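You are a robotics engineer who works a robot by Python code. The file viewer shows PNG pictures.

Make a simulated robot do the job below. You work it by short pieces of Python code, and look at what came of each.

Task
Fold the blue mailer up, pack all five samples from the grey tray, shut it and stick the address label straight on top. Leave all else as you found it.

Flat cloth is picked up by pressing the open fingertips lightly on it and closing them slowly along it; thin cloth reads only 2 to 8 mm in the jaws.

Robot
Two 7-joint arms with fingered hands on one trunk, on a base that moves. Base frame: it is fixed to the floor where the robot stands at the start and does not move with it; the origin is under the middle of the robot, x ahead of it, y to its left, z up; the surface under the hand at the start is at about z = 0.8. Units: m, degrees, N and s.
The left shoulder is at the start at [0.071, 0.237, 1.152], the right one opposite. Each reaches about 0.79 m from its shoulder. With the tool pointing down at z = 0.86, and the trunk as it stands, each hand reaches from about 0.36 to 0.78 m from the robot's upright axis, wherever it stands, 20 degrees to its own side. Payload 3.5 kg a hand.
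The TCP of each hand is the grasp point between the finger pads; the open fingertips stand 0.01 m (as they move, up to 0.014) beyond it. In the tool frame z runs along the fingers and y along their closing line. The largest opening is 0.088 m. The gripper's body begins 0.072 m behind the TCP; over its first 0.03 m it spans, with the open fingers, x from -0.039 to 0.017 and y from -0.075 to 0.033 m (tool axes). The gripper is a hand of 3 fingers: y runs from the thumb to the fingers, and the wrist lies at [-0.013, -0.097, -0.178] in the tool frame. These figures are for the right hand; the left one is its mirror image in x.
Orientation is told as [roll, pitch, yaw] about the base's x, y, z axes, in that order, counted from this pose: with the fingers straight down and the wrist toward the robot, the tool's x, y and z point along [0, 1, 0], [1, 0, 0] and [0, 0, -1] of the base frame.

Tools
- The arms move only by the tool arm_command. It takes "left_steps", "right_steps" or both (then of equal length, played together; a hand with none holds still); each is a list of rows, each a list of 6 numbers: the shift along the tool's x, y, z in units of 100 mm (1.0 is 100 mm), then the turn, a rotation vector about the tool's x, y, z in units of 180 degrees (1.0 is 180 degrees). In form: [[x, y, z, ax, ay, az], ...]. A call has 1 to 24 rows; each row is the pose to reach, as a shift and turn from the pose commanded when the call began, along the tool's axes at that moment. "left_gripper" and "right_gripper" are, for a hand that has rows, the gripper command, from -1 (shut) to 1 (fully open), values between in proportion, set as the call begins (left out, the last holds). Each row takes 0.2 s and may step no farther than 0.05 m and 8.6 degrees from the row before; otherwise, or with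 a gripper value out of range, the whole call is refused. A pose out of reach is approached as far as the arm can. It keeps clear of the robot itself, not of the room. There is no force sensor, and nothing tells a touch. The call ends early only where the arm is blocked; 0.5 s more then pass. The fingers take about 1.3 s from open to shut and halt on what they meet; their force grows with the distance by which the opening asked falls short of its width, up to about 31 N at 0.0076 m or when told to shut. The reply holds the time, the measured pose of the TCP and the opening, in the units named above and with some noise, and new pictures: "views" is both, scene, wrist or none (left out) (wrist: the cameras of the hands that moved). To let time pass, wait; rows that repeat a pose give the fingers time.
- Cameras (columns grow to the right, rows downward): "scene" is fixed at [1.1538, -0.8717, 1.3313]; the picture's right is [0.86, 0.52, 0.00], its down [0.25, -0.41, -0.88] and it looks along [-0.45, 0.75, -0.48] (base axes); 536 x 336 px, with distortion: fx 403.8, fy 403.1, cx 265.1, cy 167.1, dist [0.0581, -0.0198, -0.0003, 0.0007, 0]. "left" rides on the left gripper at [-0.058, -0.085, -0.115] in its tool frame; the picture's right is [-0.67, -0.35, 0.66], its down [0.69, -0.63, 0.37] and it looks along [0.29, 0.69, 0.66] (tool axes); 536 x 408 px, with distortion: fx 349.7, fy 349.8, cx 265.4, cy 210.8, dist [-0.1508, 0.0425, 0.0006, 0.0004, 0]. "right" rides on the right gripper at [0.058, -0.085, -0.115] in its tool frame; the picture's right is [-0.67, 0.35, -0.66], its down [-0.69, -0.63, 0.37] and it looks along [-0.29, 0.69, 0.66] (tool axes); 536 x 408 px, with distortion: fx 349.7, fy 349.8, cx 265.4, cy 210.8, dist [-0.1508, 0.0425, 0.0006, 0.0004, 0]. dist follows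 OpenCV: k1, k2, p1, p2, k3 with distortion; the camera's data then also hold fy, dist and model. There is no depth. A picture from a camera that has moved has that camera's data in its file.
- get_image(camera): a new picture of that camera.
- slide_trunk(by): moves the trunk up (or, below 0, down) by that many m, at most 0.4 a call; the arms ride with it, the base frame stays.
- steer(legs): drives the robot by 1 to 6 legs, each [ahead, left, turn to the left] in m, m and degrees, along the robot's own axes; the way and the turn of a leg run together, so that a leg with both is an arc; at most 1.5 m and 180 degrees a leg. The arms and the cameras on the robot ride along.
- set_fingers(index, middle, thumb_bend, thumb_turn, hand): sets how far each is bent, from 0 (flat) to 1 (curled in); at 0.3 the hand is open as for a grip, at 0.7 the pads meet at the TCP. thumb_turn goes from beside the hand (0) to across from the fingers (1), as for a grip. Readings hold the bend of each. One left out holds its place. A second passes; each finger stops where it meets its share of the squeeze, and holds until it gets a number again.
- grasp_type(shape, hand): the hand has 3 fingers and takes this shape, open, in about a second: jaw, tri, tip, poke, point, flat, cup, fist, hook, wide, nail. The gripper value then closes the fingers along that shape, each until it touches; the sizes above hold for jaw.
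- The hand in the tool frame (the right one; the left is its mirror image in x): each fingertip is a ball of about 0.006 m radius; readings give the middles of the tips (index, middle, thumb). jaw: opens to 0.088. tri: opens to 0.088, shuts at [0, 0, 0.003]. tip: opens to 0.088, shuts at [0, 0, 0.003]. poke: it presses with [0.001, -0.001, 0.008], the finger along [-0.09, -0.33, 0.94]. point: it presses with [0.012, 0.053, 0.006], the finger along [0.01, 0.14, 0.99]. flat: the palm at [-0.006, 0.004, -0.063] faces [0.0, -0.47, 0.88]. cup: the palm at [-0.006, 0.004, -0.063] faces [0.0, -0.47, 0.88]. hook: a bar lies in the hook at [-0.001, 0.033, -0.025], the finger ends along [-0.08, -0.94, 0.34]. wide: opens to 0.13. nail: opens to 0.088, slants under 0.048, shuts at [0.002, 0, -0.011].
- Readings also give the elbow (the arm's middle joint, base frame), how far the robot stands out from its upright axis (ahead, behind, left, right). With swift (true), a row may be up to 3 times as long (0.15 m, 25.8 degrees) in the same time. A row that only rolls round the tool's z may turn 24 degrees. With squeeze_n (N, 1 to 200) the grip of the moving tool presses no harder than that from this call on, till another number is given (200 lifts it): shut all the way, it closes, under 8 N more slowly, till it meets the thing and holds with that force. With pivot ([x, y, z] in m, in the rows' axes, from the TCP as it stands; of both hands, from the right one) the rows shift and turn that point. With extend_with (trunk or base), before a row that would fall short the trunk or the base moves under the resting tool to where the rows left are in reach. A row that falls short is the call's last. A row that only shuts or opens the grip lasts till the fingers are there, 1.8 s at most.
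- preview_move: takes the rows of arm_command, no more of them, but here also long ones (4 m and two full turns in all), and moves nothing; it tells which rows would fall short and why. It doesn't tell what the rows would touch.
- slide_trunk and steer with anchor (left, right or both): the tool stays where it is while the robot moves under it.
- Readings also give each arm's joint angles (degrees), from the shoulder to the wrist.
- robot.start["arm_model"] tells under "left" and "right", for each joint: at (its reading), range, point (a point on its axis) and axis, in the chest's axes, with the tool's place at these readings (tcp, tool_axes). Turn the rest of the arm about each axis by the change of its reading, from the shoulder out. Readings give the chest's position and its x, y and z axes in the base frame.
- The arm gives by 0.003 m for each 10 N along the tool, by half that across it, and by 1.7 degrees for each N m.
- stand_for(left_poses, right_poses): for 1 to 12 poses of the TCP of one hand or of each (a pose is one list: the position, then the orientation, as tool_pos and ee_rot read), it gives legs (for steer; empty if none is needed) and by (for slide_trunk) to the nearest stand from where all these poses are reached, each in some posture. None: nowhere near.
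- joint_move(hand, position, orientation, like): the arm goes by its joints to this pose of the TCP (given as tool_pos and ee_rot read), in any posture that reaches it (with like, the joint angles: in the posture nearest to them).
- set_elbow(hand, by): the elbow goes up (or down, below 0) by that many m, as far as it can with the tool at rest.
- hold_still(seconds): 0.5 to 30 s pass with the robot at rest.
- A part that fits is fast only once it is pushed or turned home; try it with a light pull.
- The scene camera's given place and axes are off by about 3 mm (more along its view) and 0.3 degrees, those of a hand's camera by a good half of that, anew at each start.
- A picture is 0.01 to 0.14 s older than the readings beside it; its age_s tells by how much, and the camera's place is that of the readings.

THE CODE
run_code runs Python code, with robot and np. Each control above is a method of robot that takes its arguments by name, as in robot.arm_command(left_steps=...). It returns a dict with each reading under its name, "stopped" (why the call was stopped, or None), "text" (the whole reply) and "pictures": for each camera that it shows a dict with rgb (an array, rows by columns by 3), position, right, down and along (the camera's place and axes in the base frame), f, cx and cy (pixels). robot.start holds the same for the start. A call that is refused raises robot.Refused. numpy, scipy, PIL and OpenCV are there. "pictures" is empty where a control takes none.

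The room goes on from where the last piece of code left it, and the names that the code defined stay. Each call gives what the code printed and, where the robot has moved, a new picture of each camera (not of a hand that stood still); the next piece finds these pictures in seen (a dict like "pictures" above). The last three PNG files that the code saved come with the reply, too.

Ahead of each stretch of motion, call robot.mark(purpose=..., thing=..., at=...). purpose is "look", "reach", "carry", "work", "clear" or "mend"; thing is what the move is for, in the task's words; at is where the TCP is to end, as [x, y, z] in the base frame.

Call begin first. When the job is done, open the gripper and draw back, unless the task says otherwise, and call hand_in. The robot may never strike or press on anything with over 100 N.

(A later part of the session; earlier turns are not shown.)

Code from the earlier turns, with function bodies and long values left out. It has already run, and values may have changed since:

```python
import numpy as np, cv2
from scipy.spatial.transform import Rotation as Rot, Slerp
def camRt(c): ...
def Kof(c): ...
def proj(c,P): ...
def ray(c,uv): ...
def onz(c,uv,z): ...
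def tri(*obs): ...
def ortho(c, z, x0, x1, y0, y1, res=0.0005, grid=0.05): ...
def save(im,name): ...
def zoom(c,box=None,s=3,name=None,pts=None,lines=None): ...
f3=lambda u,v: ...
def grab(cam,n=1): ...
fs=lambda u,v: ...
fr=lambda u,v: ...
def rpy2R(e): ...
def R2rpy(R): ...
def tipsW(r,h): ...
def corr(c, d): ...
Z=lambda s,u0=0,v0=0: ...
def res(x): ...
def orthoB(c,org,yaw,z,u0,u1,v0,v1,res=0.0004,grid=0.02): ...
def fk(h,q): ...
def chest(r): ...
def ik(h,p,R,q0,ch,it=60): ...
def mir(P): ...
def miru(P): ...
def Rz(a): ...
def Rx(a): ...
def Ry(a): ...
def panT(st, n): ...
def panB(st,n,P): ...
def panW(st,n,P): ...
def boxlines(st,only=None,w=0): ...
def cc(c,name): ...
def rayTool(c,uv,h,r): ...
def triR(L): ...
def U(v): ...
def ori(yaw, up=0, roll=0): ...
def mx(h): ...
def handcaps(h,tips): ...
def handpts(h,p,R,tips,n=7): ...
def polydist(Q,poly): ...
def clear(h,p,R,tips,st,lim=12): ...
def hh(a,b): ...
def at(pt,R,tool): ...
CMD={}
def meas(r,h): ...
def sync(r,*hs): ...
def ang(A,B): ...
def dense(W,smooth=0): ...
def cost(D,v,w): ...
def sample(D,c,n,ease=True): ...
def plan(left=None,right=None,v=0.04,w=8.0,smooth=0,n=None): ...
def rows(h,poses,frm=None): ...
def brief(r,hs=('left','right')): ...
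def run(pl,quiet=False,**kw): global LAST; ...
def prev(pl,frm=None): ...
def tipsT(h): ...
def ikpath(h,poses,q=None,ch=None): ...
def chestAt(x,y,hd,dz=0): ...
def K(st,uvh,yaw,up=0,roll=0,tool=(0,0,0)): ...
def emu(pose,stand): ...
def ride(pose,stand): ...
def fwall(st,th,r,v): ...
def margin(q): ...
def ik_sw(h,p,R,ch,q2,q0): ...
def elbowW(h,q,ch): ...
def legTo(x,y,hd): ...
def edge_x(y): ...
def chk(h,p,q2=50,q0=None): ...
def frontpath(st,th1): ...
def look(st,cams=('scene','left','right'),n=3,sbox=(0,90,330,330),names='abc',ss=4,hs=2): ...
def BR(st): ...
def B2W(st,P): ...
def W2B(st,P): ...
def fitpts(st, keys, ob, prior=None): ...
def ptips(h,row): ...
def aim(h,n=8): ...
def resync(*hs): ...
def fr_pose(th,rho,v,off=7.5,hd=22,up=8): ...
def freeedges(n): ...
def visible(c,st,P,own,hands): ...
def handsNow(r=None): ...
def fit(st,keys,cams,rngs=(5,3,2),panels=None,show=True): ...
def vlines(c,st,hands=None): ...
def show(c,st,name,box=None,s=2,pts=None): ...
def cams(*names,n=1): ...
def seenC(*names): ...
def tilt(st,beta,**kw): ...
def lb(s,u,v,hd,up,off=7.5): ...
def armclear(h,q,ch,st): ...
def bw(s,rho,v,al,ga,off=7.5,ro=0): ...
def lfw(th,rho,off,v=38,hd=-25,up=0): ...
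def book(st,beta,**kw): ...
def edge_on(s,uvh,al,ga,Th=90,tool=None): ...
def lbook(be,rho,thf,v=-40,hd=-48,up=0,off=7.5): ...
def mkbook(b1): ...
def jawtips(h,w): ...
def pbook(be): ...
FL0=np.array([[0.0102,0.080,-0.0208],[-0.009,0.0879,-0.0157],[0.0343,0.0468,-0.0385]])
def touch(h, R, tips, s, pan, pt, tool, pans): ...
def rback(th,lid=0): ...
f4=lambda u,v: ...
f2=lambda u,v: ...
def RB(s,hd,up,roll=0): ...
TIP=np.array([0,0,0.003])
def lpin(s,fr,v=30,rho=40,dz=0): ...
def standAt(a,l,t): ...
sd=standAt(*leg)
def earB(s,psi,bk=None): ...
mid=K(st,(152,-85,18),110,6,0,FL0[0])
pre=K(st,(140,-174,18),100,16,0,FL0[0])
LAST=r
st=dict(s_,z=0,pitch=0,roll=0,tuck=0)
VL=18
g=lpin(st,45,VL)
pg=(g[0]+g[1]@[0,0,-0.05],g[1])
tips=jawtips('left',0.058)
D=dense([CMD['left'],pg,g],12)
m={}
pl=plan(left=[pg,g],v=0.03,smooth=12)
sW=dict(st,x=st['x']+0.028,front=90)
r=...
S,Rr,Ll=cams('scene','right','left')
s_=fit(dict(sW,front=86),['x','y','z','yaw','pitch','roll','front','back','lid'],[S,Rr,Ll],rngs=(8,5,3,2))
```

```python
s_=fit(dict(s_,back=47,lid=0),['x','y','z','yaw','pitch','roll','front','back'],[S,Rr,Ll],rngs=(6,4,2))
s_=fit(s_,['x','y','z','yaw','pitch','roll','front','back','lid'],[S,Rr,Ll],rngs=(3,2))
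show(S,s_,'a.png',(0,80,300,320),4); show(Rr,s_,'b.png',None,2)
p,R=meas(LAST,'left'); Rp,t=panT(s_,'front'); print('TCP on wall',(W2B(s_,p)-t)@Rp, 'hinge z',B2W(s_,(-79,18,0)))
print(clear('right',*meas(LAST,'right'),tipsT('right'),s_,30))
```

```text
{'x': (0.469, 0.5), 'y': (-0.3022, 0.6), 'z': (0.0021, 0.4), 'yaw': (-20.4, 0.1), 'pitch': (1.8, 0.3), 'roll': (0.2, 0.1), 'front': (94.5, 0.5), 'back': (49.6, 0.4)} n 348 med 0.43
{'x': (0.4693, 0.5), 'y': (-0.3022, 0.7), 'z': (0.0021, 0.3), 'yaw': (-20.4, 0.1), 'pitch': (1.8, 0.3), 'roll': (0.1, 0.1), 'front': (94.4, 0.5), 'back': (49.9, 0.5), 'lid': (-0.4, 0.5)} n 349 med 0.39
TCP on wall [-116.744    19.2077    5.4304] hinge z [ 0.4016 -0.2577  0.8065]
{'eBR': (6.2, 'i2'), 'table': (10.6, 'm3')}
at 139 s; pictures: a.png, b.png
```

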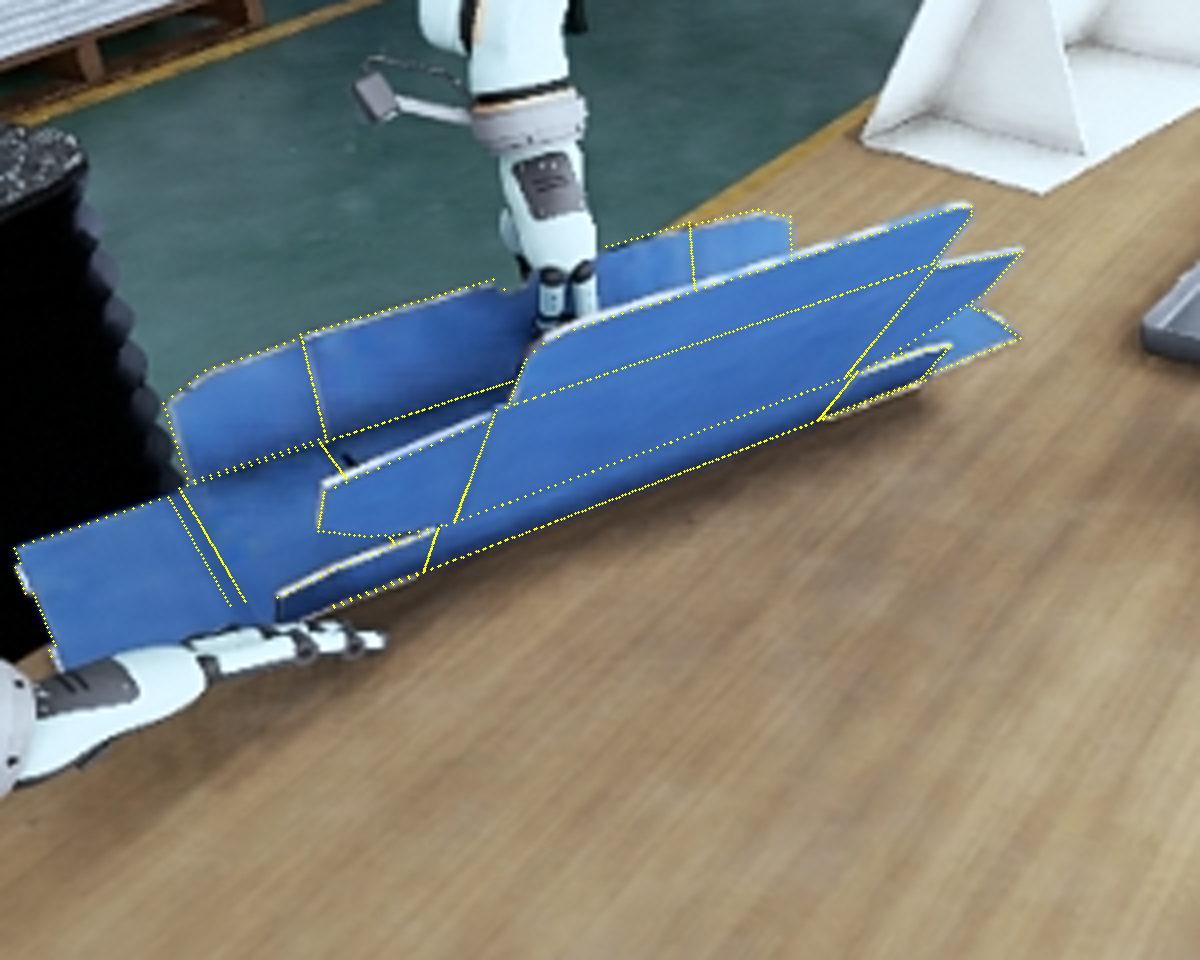

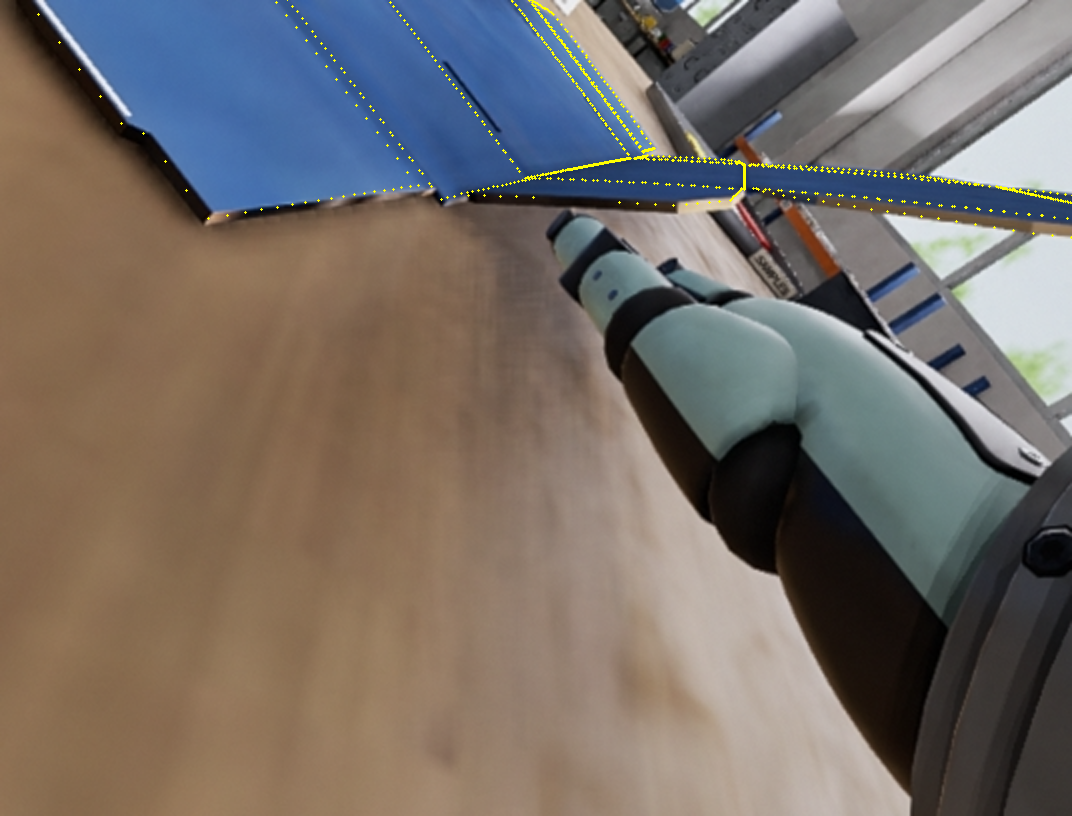

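```python
st=dict(s_,z=0,pitch=0,roll=0,lid=0,front=91,back=50)
def rotAbout(pose,P,axis,deg):
    Q=Rot.from_rotvec(U(axis)*np.radians(deg)).as_matrix(); return (P+Q@(pose[0]-P),Q@pose[1])
vax=Rz(st['yaw'])@[0,1,0]
Lh=rotAbout(CMD['left'],B2W(s_,(-79,18,0)),vax,-5); Lh=(Lh[0]+[0,0,-0.0046-0.0075],Lh[1])
print(R2rpy(Lh[1]))
def earB(s,psi,bk=None):
    I=lambda ys:float(np.interp(psi,(0,30,60,90,110,130),ys))
    s=dict(s,eBR=psi,back=bk if bk else I((53,60,58,52,48,44)))
    R=RB(s,I((100,96,88,80,76,74)),I((17,17,16,14,12,10)))
    p,w=touch('right',R,FL0,s,'eBR',(79+I((34,33,31,29,28,28)),-122-I((53,55,57,60,60,60))),FL0[0],('eBR',))
    return p,s,w
W=[earB(st,a)[0] for a in range(0,61,10)]
for a in (0,20,40,60): (p,R),s,w=earB(st,a); print(a,W2B(s,p+R@FL0[0]).round(),clear('right',p,R,FL0,s,10))
robot.mark(purpose='work',thing='blue mailer: hold the front wall, fold the back right ear in',at=list(map(float,W[-1][0])))
plL=plan(left=[Lh],n=2)['left']; plR=plan(right=W,v=0.014,smooth=3)['right']
r=run({'left':plL+[Lh]*len(plR),'right':[CMD['right']]*2+plR})
S,Rr,Ll=cams('scene','right','left')
s_=fit(dict(st,eBR=55,back=56),['x','y','z','yaw','pitch','roll','front','back','eBR'],[S,Rr,Ll],rngs=(8,5,3,2))
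show(S,s_,'a.png',(0,80,300,320),4); show(Rr,s_,'b.png',None,2)
```

```text
[  0.0989  15.0009 -21.4838]
0 [ 115. -175.   16.] {'eBR': (0.0, 'i2'), 'table': (8.6, 'm3')}
20 [  90. -177.   32.] {'eBR': (-0.0, 'i2')}
40 [  70. -170.   43.] {'eBR': (-0.0, 'i2')}
60 [  57. -157.   50.] {'eBR': (0.0, 'i3')}
  > left joints allow a turn about the tool's z of: [70.0, -110.0]
  > right joints allow a turn about the tool's z of: [80.0, -220.0]
left t 141.8 [ 0.4092 -0.2598  0.8394] [  0.4  14.8 -21.2] err mm [ 2.2 -0.9  5.8] deg 0.4 w 0.0 q [ 73  35 -66  80  86 -78  44]
right t 141.8 [ 0.4499 -0.5382  0.8105] [  0.2 -16.3  67.7] err mm [-0.1  0.6  0.3] deg 0.4 w 0.0803 q [ 22  25   3  95  87 -84 -22]
{'x': (0.4707, 0.3), 'y': (-0.3031, 0.3), 'z': (0.0012, 0.3), 'yaw': (-20.3, 0.1), 'pitch': (-0.7, 0.3), 'roll': (0.1, 0.1), 'front': (92.1, 0.8), 'back': (57.5, 0.4), 'eBR': (55.9, 2.0)} n 332 med 0.46
at 142 s; pictures: scene, right, left, a.png, b.png
```

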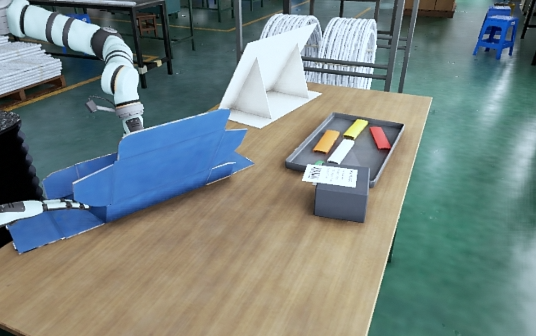

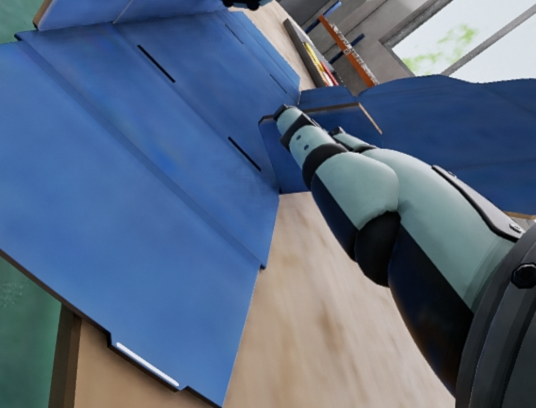

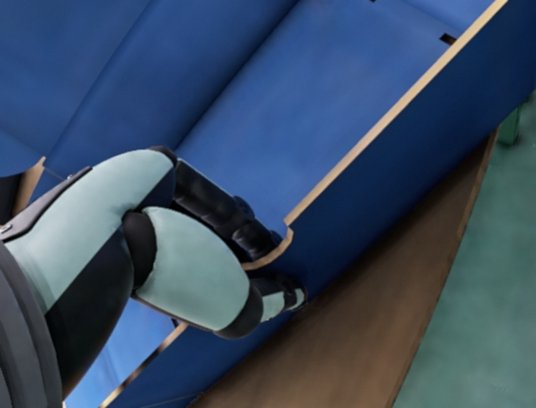

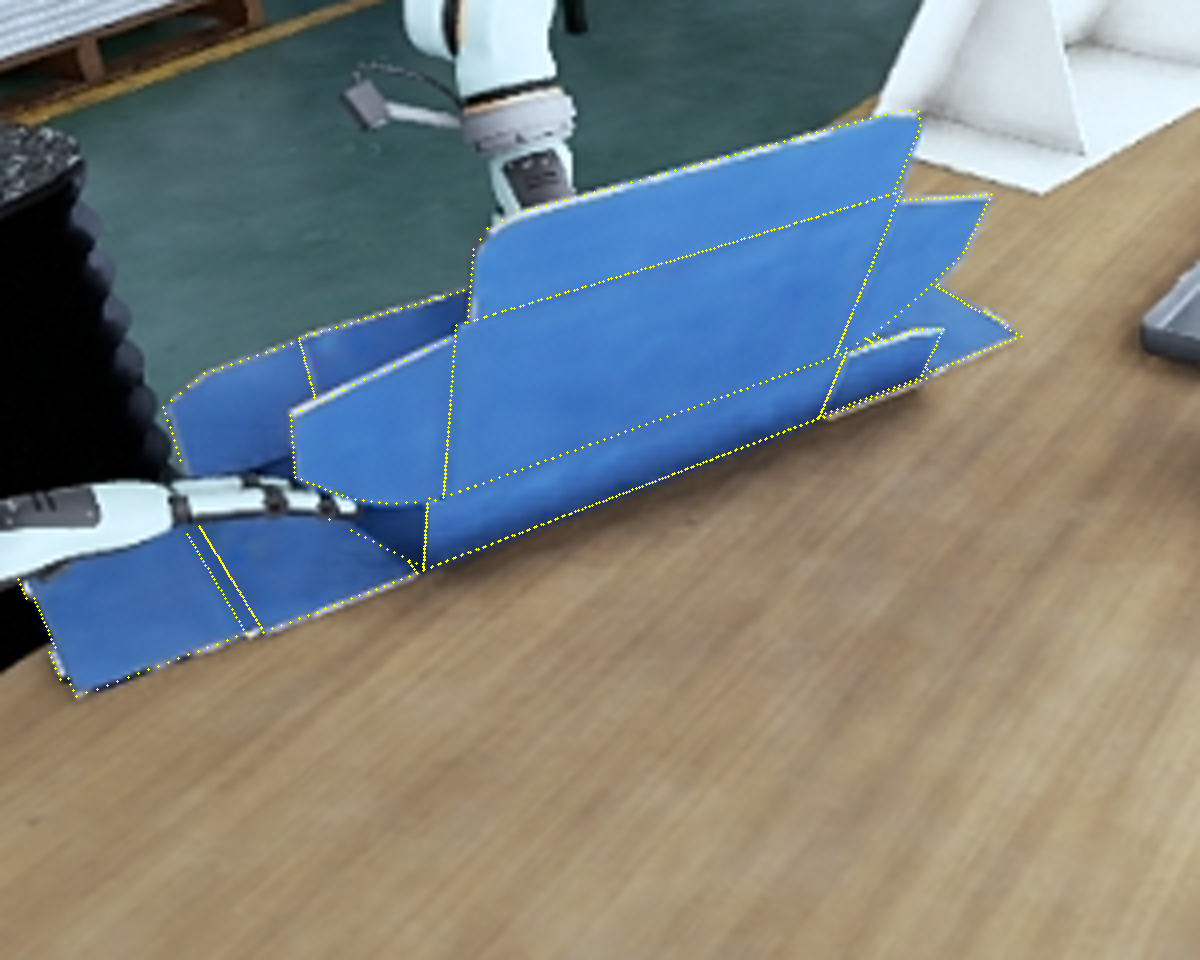

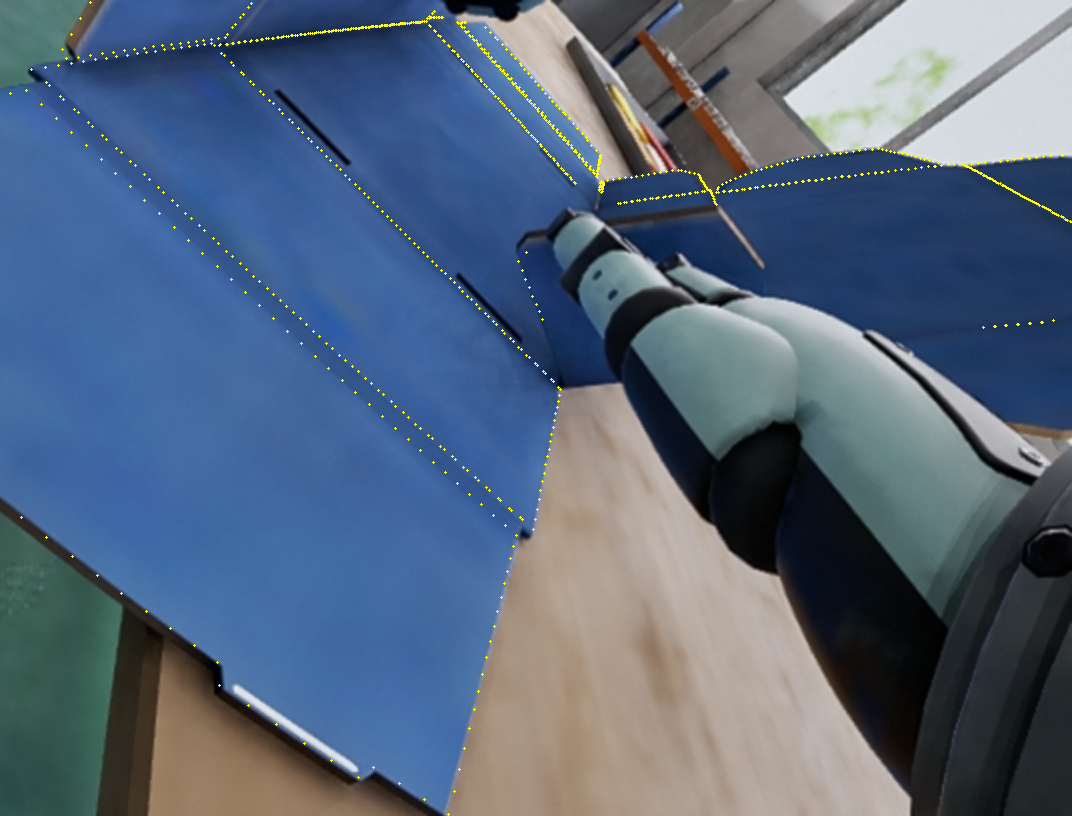

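```python
st=dict(s_,z=0,pitch=0,roll=0)
W1=[earB(st,a)[0] for a in range(70,131,10)]
for a in (90,110,130): (p,R),s,w=earB(st,a); print(a,W2B(s,p+R@FL0[0]).round(),clear('right',p,R,FL0,s,10))
def earF(s,psi):
    I=lambda ys:float(np.interp(psi,(0,30,60,90,120,145,162),ys))
    s=dict(s,eFR=psi,front=91,eBR=68,back=52)
    R=RB(s,I((78,82,86,94,106,116,122)),I((14,12,10,5,-4,-12,-16)))
    p,w=touch('right',R,FL0,s,'eFR',(-79-I((42,44,46,50,54,57,58)),-122-I((54,56,58,62,64,64,64))),FL0[1],('eFR',))
    return p,s,w
for a in (0,15,30,45,60,75,90,105,120,135,145,155,162):
    (p,R),s,w=earF(st,a); Rp,t=panT(s,'eFR')
    print(a,W2B(s,p+R@FL0[1]).round(),[((W2B(s,p+R@t_)-t)@Rp-[-79,-122,0]).round().tolist() for t_ in FL0],clear('right',p,R,FL0,s,14),hh(('right',p,R,FL0),('left',*CMD['left'],tipsT('left'))))
```

```text
90 [  50. -135.   60.] {'eBR': (-0.0, 'm3')}
110 [  51. -118.   62.] {'eBR': (0.0, 'm3')}
130 [ 58. -99.  62.] {'eBR': (-0.0, 'm3')}
0 [ -86. -176.   42.] [[-45.0, -59.0, -28.0], [-42.0, -54.0, -7.0], [-53.0, -89.0, -59.0]] {'eFR': (-0.0, 'm3')} (156, 'i2', 'cam')
15 [ -71. -177.   43.] [[-46.0, -55.0, -29.0], [-43.0, -55.0, -8.0], [-55.0, -78.0, -66.0]] {'eFR': (0.0, 'm3')} (159, 'i2', 'cam')
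30 [ -57. -174.   44.] [[-47.0, -51.0, -28.0], [-44.0, -56.0, -8.0], [-57.0, -65.0, -69.0]] {'eFR': (0.0, 'm3')} (160, 'i2', 'cam')
45 [ -43. -168.   44.] [[-48.0, -48.0, -26.0], [-45.0, -57.0, -7.0], [-59.0, -51.0, -70.0]] {'eFR': (-0.0, 'm3')} (159, 'i2', 'cam')
60 [ -32. -157.   45.] [[-49.0, -44.0, -24.0], [-46.0, -58.0, -7.0], [-61.0, -38.0, -67.0]] {'eFR': (-0.0, 'm3')} (156, 'i2', 'cam')
75 [ -22. -145.   47.] [[-52.0, -44.0, -21.0], [-48.0, -60.0, -7.0], [-64.0, -29.0, -61.0]] {'eFR': (-0.0, 'm3')} (144, 'm3', 'i1')
90 [ -16. -130.   49.] [[-54.0, -43.0, -17.0], [-50.0, -62.0, -8.0], [-68.0, -21.0, -53.0]] {'eFR': (0.0, 'm3')} (130, 'm3', 'i1')
105 [ -15. -113.   51.] [[-57.0, -43.0, -14.0], [-52.0, -63.0, -7.0], [-74.0, -16.0, -45.0]] {'eFR': (-0.0, 'm3')} (114, 'm3', 'i1')
120 [-19. -96.  53.] [[-59.0, -43.0, -10.0], [-54.0, -64.0, -8.0], [-79.0, -12.0, -35.0]] {'eFR': (0.0, 'm3')} (97, 'm3', 'i1')
135 [-27. -83.  55.] [[-62.0, -44.0, -7.0], [-56.0, -64.0, -9.0], [-84.0, -9.0, -26.0]] {'eFR': (-0.0, 'i3')} (81, 'm2', 'palm1')
145 [-32. -76.  56.] [[-63.0, -44.0, -8.0], [-57.0, -64.0, -11.0], [-87.0, -9.0, -21.0]] {'eFR': (0.0, 'i3')} (73, 'm2', 'palm1')
155 [-39. -70.  57.] [[-64.0, -45.0, -8.0], [-58.0, -64.0, -14.0], [-89.0, -9.0, -16.0]] {'front': (13.9, 't2'), 'eFR': (-0.0, 'i3')} (66, 'm2', 'palm1')
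162 [-43. -66.  57.] [[-65.0, -45.0, -8.0], [-58.0, -64.0, -16.0], [-91.0, -9.0, -13.0]] {'front': (12.5, 't2'), 'eFR': (0.0, 'i3')} (62, 'm2', 'palm1')
at 142 s; pictures: none, as the robot has not moved
```

```python
def earF(s,psi):
    I=lambda ys:float(np.interp(psi,(0,30,60,90,120,145,162),ys))
    s=dict(s,eFR=psi,front=91,eBR=68,back=52)
    R=RB(s,I((78,82,86,94,106,116,122)),I((14,12,10,5,-4,-12,-16)))
    p,w=touch('right',R,FL0,s,'eFR',(-79-I((42,44,46,48,51,53,54)),-122-I((54,56,58,62,64,64,64))),FL0[1],('eFR',))
    return p,s,w
T=[K(st,(48,-165,62),78,10,0,FL0[0]),K(st,(-30,-214,52),80,12,0,FL0[1]),K(st,(-98,-216,44),78,14,0,FL0[1]),K(st,(-100,-178,42),78,14,0,FL0[1])]
def mincl(h,D,tips,s,lim=25):
    m={}
    for i,(p,R) in enumerate(D):
        for k,v in clear(h,p,R,tips,s,lim).items():
            if k not in m or v[0]<m[k][0]: m[k]=(v[0],v[1],i)
    return m
D=dense([W1[-1]]+T,6); print(len(D),mincl('right',D[35:],FL0,dict(st,eBR=68,back=50)))
WF=[earF(st,a)[0] for a in list(range(0,160,12))+[162]]
print(prev(plan(right=W1+T+WF)))
robot.mark(purpose='work',thing='blue mailer: fold the back right ear in',at=list(map(float,W1[-1][0])))
r=run(plan(right=W1,v=0.016,smooth=3),views='wrist')
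c=cc(r['pictures']['right'],'right'); s1=fit(dict(st,eBR=128,back=45),['back','eBR'],[c,cams('scene')[0]],rngs=(8,5,3)); show(c,s1,'c.png',None,2)
robot.mark(purpose='reach',thing='blue mailer: front right ear',at=list(map(float,T[-1][0])))
r=run(plan(right=T,v=0.035,smooth=6))
S,Rr,Ll=cams('scene','right','left')
s_=fit(dict(st,eBR=68,back=50),['x','y','yaw','front','back','eBR'],[S,Rr,Ll],rngs=(8,5,3,2))
show(S,s_,'a.png',(0,80,300,320),4); show(Rr,s_,'b.png',None,2)
```

```text
142 {'eBR': (8.9, 'i3', 0), 'eFR': (12.3, 'm3', 75)}
every row is in reach
right fingertips at the last pose, as now bent (base frame): [[0.39, -0.359, 0.863], [0.407, -0.349, 0.857], [0.372, -0.39, 0.889]]
  > right joints allow a turn about the tool's z of: [70.0, -240.0]
right t 143.3 [ 0.4538 -0.4827  0.8315] [  0.1 -10.2  53.8] err mm [-0.4  0.3  1.9] deg 0.3 w 0.0803 q [ 27  18  -3 102  64 -87   5]
{'back': (45.8, 0.1), 'eBR': (128.6, 0.7)} n 302 med 0.83
  > right joints allow a turn about the tool's z of: [30.0, -330.0]
right t 145.7 [ 0.2623 -0.4993  0.8075] [ -0.2 -14.1  57.6] err mm [-1.6  0.1  0.2] deg 0.3 w 0.0803 q [ -7  14 -11 135  56 -82   1]
{'x': (0.4697, 0.5), 'y': (-0.3025, 0.5), 'yaw': (-20.2, 0.1), 'front': (92.0, 0.5), 'back': (45.0, 0.1), 'eBR': (63.4, 1.1)} n 362 med 0.5
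at 146 s; pictures: scene, right, c.png, a.png, b.png
```

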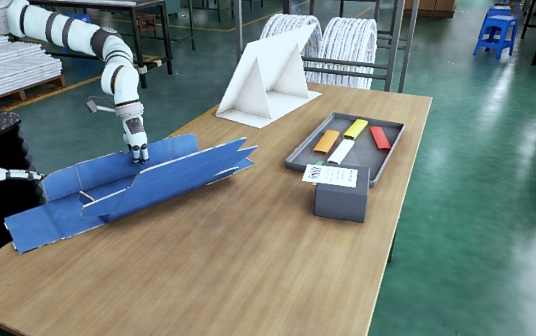

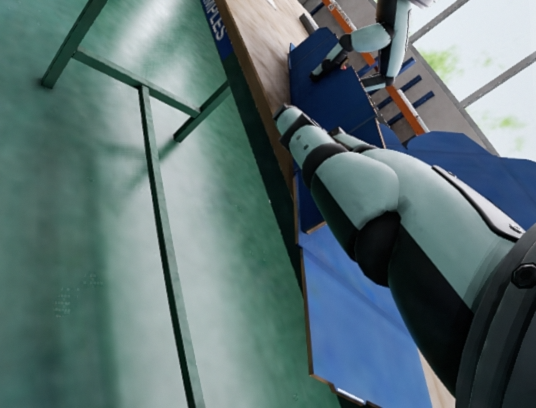

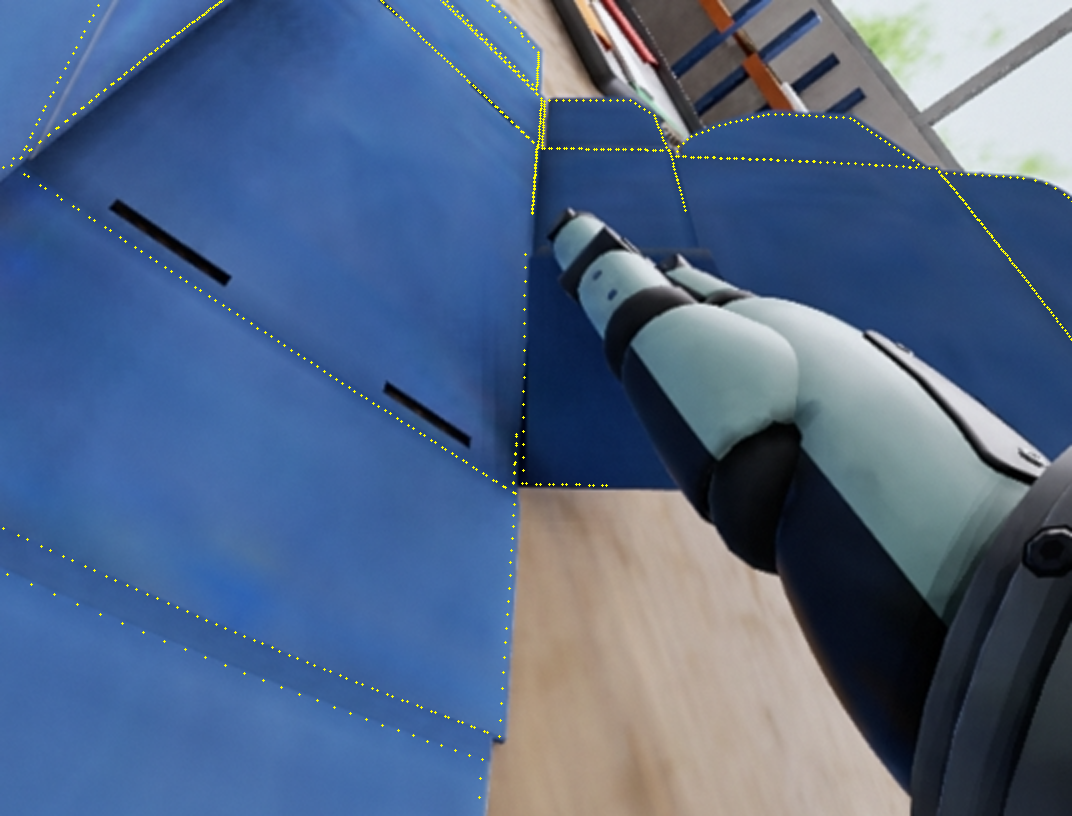

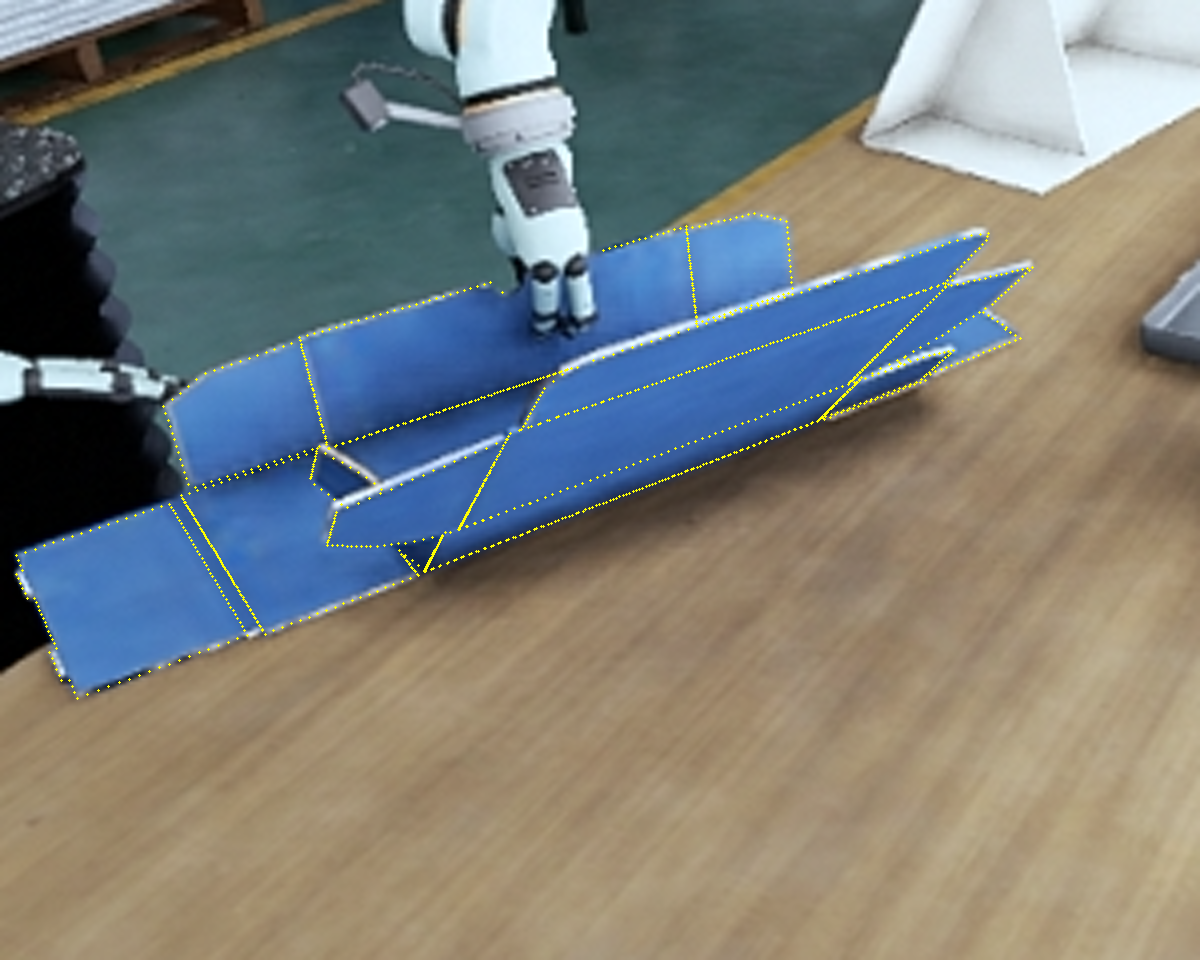

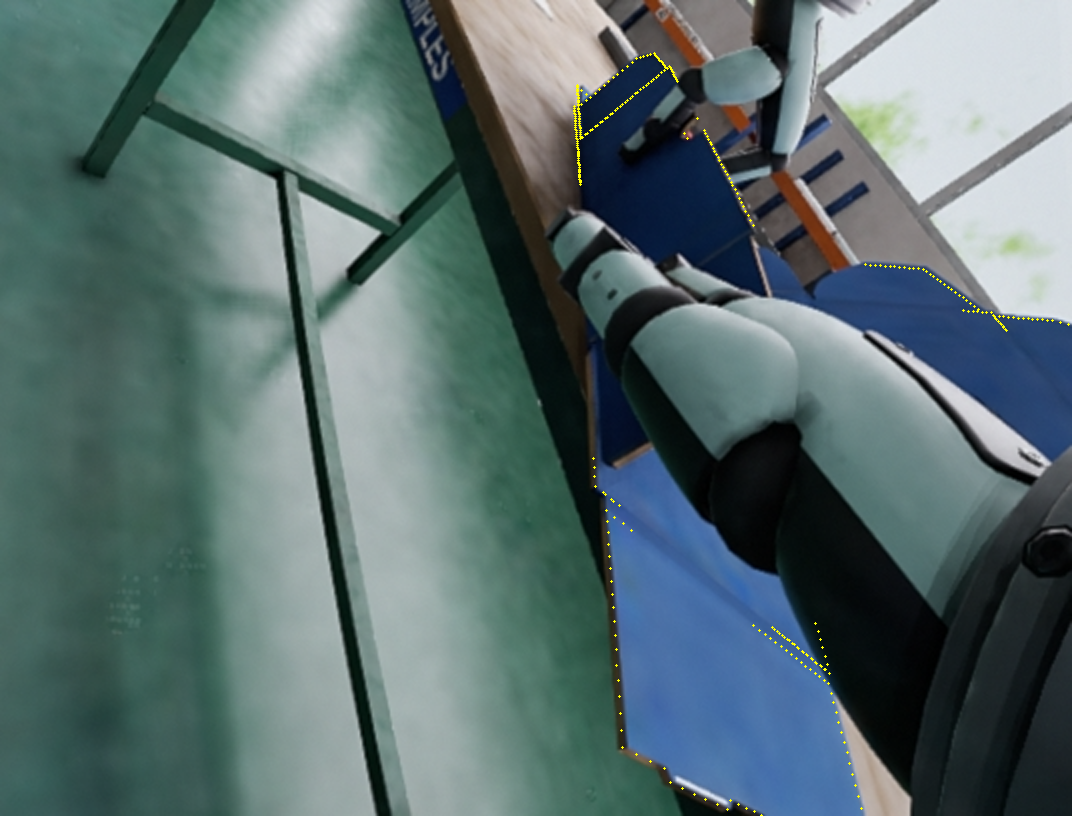

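```python
st=dict(s_,z=0,pitch=0,roll=0)
SH=jawtips('left',0.002); SHm=SH[:2].mean(0); OPL=jawtips('left',0.088); FTL=OPL[:2].mean(0)
def keysFor(s):
    kL=[K(s,(-79,18,40),-2,-15),K(s,(0,18,20),-15,10),K(s,(-92,178,30),-80,40,0,SHm),K(s,(-20,95,35),-95,20,0,SHm),K(s,(92,178,45),-95,40,0,SHm),K(s,(52,66,57),-55,20,0,SHm),
        K(s,(-35,310,-55),-90,35,0,FTL),K(s,(-35,260,-55),-90,35,0,FTL),K(s,(-35,225,95),-90,35,0,FTL),K(s,(-25,133,135),-90,20,0,FTL),K(s,(-10,60,84),-90,0,0,FTL),K(s,(0,122,25),-90,0)]
    kR=[K(s,(42,-150,110),85,5),K(s,(42,-150,50),85,5),K(s,(27,-86,10),55,0)]
    return kL,kR
x0,y0,h0=LAST['robot x, y, heading']
for by in (-0.38,-0.42):
  sT=dict(st,x=0.47+0.104*(-0.33-by)-0.003,y=by,yaw=31); kL,kR=keysFor(sT)
  for leg in [(0,0,0),(0.07,0,0),(0.08,0.04,-6),(0.10,0.08,-12)]:
    sd=standAt(*leg); print('---',by,leg,np.round(sd,3))
    for h,keys in(('left',kL),('right',kR)):
        sh=np.array([sd[0],sd[1],0])+Rz(sd[2])@[0.088,0.237 if h=='left' else -0.237,1.15]
        W=[p+R@(np.array([-.0127,-.097,-.178])*mx(h)) for p,R in keys]
        print(h,[round(float(np.linalg.norm(w-sh)),2) for w in W],'min ahead',round(min(((w-[sd[0],sd[1],0])@Rz(sd[2]))[0] for w in W),2))
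```

```text
--- -0.38 (0, 0, 0) [-0.11 -0.47 15.4 ]
left [0.49, 0.49, 0.38, 0.47, 0.57, 0.46, 0.52, 0.51, 0.42, 0.41, 0.46, 0.48] min ahead 0.37
right [0.62, 0.63, 0.55] min ahead 0.61
--- -0.38 (0.07, 0, 0) [-0.043 -0.451 15.4  ]
left [0.44, 0.44, 0.33, 0.41, 0.51, 0.4, 0.47, 0.46, 0.36, 0.34, 0.4, 0.42] min ahead 0.3
right [0.55, 0.56, 0.48] min ahead 0.54
--- -0.38 (0.08, 0.04, -6) [-0.044 -0.41   9.4  ]
left [0.44, 0.44, 0.31, 0.39, 0.47, 0.38, 0.44, 0.43, 0.33, 0.3, 0.37, 0.39] min ahead 0.27
right [0.57, 0.58, 0.5] min ahead 0.56
--- -0.38 (0.1, 0.08, -12) [-0.035 -0.366  3.4  ]
left [0.44, 0.43, 0.28, 0.36, 0.43, 0.35, 0.41, 0.4, 0.29, 0.27, 0.35, 0.37] min ahead 0.23
right [0.58, 0.59, 0.51] min ahead 0.57
--- -0.42 (0, 0, 0) [-0.11 -0.47 15.4 ]
left [0.51, 0.51, 0.37, 0.47, 0.56, 0.46, 0.5, 0.49, 0.4, 0.4, 0.47, 0.48] min ahead 0.37
right [0.62, 0.63, 0.55] min ahead 0.61
--- -0.42 (0.07, 0, 0) [-0.043 -0.451 15.4  ]
left [0.47, 0.46, 0.32, 0.41, 0.5, 0.4, 0.45, 0.45, 0.34, 0.33, 0.4, 0.42] min ahead 0.3
right [0.55, 0.56, 0.48] min ahead 0.54
--- -0.42 (0.08, 0.04, -6) [-0.044 -0.41   9.4  ]
left [0.47, 0.46, 0.31, 0.39, 0.46, 0.39, 0.43, 0.42, 0.31, 0.3, 0.38, 0.4] min ahead 0.27
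right [0.57, 0.58, 0.5] min ahead 0.56
--- -0.42 (0.1, 0.08, -12) [-0.035 -0.366  3.4  ]
left [0.47, 0.46, 0.29, 0.37, 0.43, 0.37, 0.4, 0.39, 0.28, 0.27, 0.36, 0.38] min ahead 0.23
right [0.59, 0.6, 0.51] min ahead 0.57
at 146 s; pictures: none, as the robot has not moved
```

```python
def rear(s,t,dz=0):
    s=dict(s,back=st['back']+(91-st['back'])*t,eBR=st['eBR']+(120-st['eBR'])*t)
    p,R=at(panW(s,'eBR',(79+17,-122-59,0)),RB(s,103-43*t,14-14*t,32-34*t),TIP); return (p+[0,0,dz],R),s
T35=jawtips('right',0.036); T3=jawtips('right',0.003)
for t in (0,.25,.5,.75,1):
    (p,R),s=rear(st,t); Rp,tt=panT(s,'eBR')
    print(t,W2B(s,p).round(),[((W2B(s,p+R@t_)-tt)@Rp-[79,-122,0]).round().tolist() for t_ in T3],clear('right',p,R,T3,s,20),hh(('right',p,R,T3),('left',*CMD['left'],tipsT('left'))))
g=rear(st,0)[0]; print(clear('right',*g,T35,st,30))
pg=(g[0]+Rz(st['yaw'])@[-0.022,-0.018,0.045],g[1])
w1=K(st,(-105,-255,75),84,14,6); w2=K(st,(-30,-205,100),95,14,22)
D=dense([CMD['right'],w1,w2,pg,g],12); print(len(D),mincl('right',D[:60],jawtips('right',.088),st),mincl('right',D[60:],T35,st))
pl=plan(right=[w1,w2,pg,g],v=0.035,smooth=12); print(len(pl['right']),prev({'right':pl['right']+[rear(st,t)[0] for t in (.25,.5,.75,1)]}))
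```

```text
0 [  55. -149.   52.] [[17.0, -62.0, 9.0], [19.0, -49.0, 5.0], [16.0, -61.0, -8.0]] {'eBR': (-2.6, 'm3')} (150, 'i1', 'palm1')
0.25 [  42. -135.   49.] [[17.0, -63.0, 8.0], [20.0, -49.0, 6.0], [16.0, -60.0, -8.0]] {'eBR': (-1.8, 'm3')} (130, 'i1', 'palm1')
0.5 [  31. -121.   41.] [[18.0, -63.0, 8.0], [19.0, -49.0, 6.0], [16.0, -60.0, -8.0]] {'eBR': (-1.2, 'm3')} (112, 'i1', 'i1')
0.75 [  27. -106.   30.] [[18.0, -64.0, 8.0], [18.0, -50.0, 7.0], [16.0, -59.0, -8.0]] {'base': (18.2, 't2'), 'eBR': (-0.6, 'm3')} (98, 'i1', 'i1')
1 [ 28. -92.  19.] [[17.0, -64.0, 7.0], [17.0, -50.0, 8.0], [17.0, -59.0, -8.0]] {'base': (7.8, 't2'), 'back': (17.7, 'm1'), 'lid': (18.9, 'palm2'), 'eBR': (-0.0, 'i3'), 'table': (10.8, 't2')} (73, 'cam', 'cam')
{'dustR': (24.5, 'ring'), 'eBR': (9.3, 't1')}
146 {'eFR': (13.6, 'm3', 26), 'outR': (24.0, 'm3', 0)} {'eBR': (9.3, 't1', 85), 'dustR': (24.5, 'ring', 85)}
10 every row is in reach
right fingertips at the last pose, as now bent (base frame): [[0.519, -0.339, 0.842], [0.537, -0.348, 0.837], [0.478, -0.341, 0.859]]
at 146 s; pictures: scene
```

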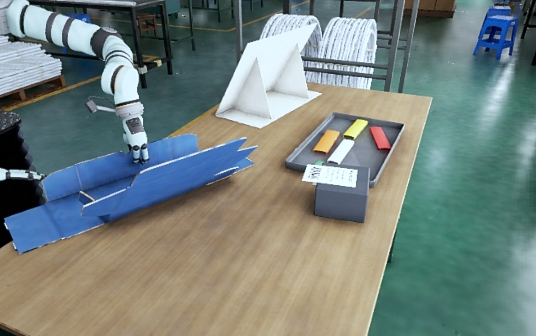

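```python
robot.mark(purpose='reach',thing='blue mailer: back right ear, to stand the back wall up',at=list(map(float,g[0])))
r=robot.grasp_type(shape='jaw',hand='right'); LAST=r; print(r['right_fingertips'])
r=run(pl,right_gripper=-0.15)
S,Rr,Ll=cams('scene','right','left')
s_=fit(dict(st),['x','y','yaw','front','back','eBR'],[S,Rr,Ll],rngs=(5,3,2))
show(S,s_,'a.png',(0,80,300,320),4); show(Rr,s_,'b.png',None,2)
Rp,tt=panT(s_,'eBR'); print([((W2B(s_,q)-tt)@Rp-[79,-122,0]).round().tolist() for q in tipsW(r,'right')])
```

```text
[[0.0057, 0.0512, 0.0021], [-0.0087, 0.055, 0.0012], [0.01, -0.0425, 0.0043]]
  > right joints allow a turn about the tool's z of: [160.0, -20.0]
right t 149.1 [ 0.4689 -0.4596  0.8528] [ 32.7 -12.1  75.3] err mm [-1.3  1.7 -0.8] deg 0.3 w 0.0371 q [  52   25   -6   52  119 -109  -10]
{'x': (0.4706, 0.4), 'y': (-0.303, 0.6), 'yaw': (-20.3, 0.1), 'front': (91.9, 0.4), 'back': (45.1, 0.1), 'eBR': (65.3, 1.1)} n 294 med 0.42
[[16.0, -59.0, 25.0], [19.0, -46.0, 22.0], [14.0, -66.0, -25.0]]
at 149 s; pictures: scene, right, a.png, b.png
```

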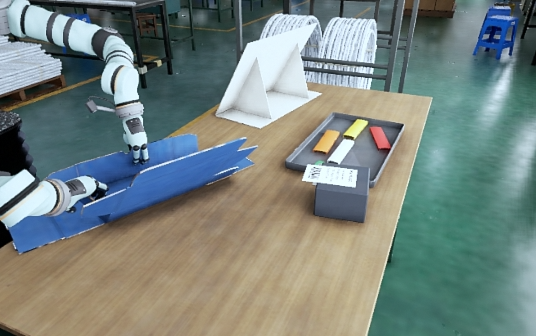

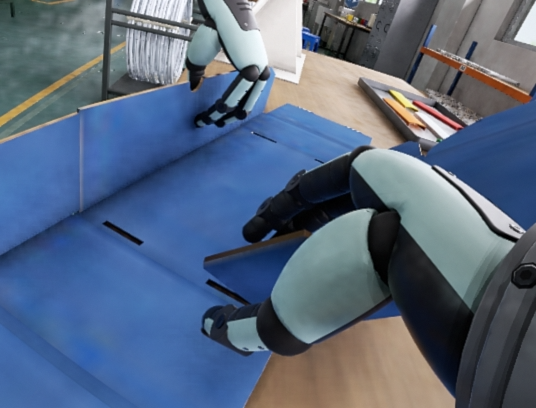

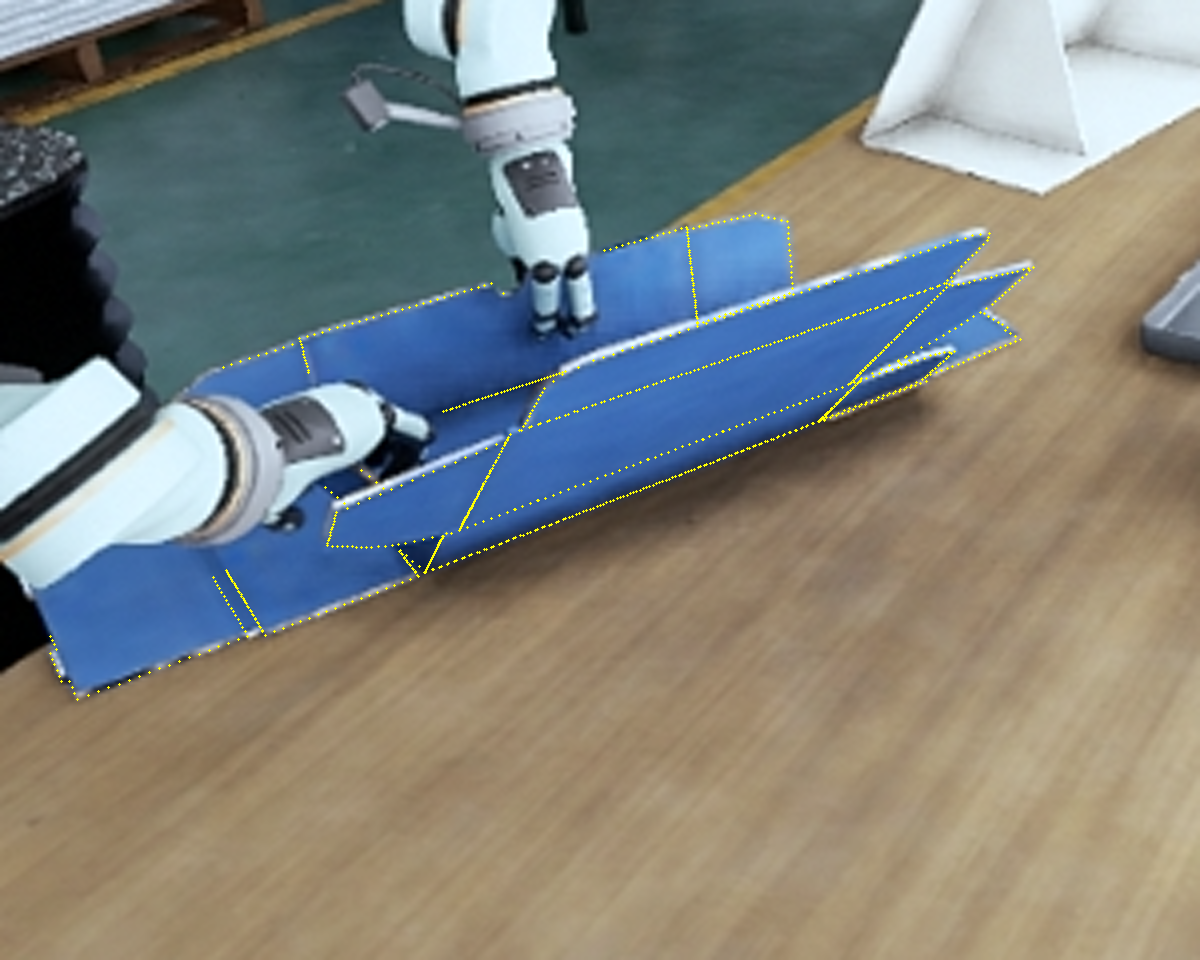

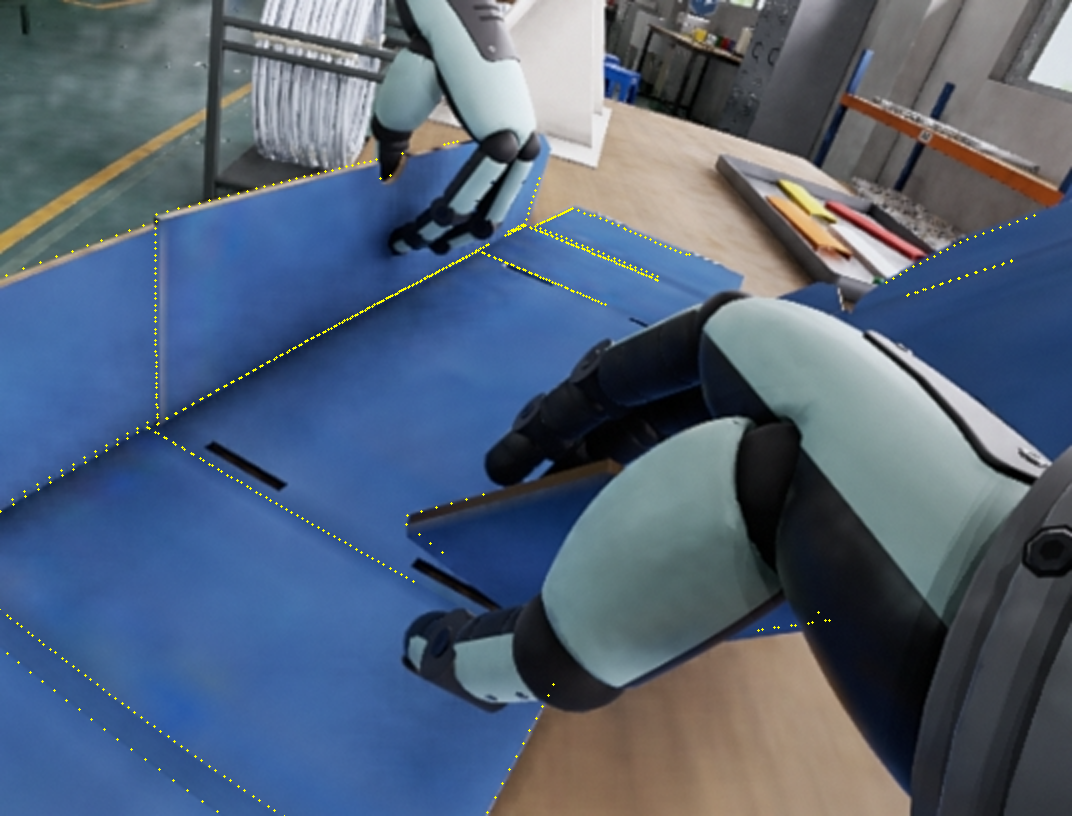

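```python
robot.mark(purpose='work',thing='blue mailer: stand the back wall up by its ear',at=list(map(float,rear(st,1)[0][0])))
r=run({'right':[CMD['right']]},right_gripper=-1,squeeze_n=20)
if r['right_grip_width']<0.006:
    r=run(plan(right=[rear(st,t)[0] for t in np.linspace(0,0.98,9)[1:]],v=0.014,w=7))
S,Rr,Ll=cams('scene','right','left')
s_=fit(dict(st,back=88,eBR=118),['x','y','yaw','front','back','eBR'],[S,Rr,Ll],rngs=(9,6,4,2))
s_=fit(s_,['x','y','z','pitch','roll','yaw','front','back','lid','eBR'],[S,Rr,Ll],rngs=(3,2))
show(S,s_,'a.png',(0,20,300,300),4); show(Rr,s_,'b.png',None,2); show(Ll,s_,'c.png',None,2)
```

```text
> right joints allow a turn about the tool's z of: [160.0, -20.0]
right t 151.2 [ 0.4686 -0.4597  0.8527] [ 32.6 -12.   75.3] err mm [-1.6  1.6 -0.9] deg 0.2 w 0.0025 q [  52   25   -6   52  119 -109  -10]
  > right joints allow a turn about the tool's z of: [80.0, -100.0]
right t 153.4 [ 0.4635 -0.3982  0.8237] [-1.4 -0.3 40.5] err mm [0.6 1.5 2. ] deg 0.2 w 0.0017 q [ 42  16 -22  90  49 -91  37]
{'x': (0.4692, 0.5), 'y': (-0.3015, 0.5), 'yaw': (-20.8, 0.1), 'front': (92.7, 0.5), 'back': (85.7, 0.3), 'eBR': (115.3, 0.7)} n 255 med 0.49
{'x': (0.4695, 0.5), 'y': (-0.3029, 0.6), 'z': (0.002, 0.4), 'pitch': (0.1, 0.3), 'roll': (0.1, 0.1), 'yaw': (-20.4, 0.1), 'front': (91.1, 0.8), 'back': (84.2, 1.3), 'lid': (1.3, 1.5), 'eBR': (115.2, 0.7)} n 249 med 0.31
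at 153 s; pictures: scene, right, a.png, b.png, c.png
```

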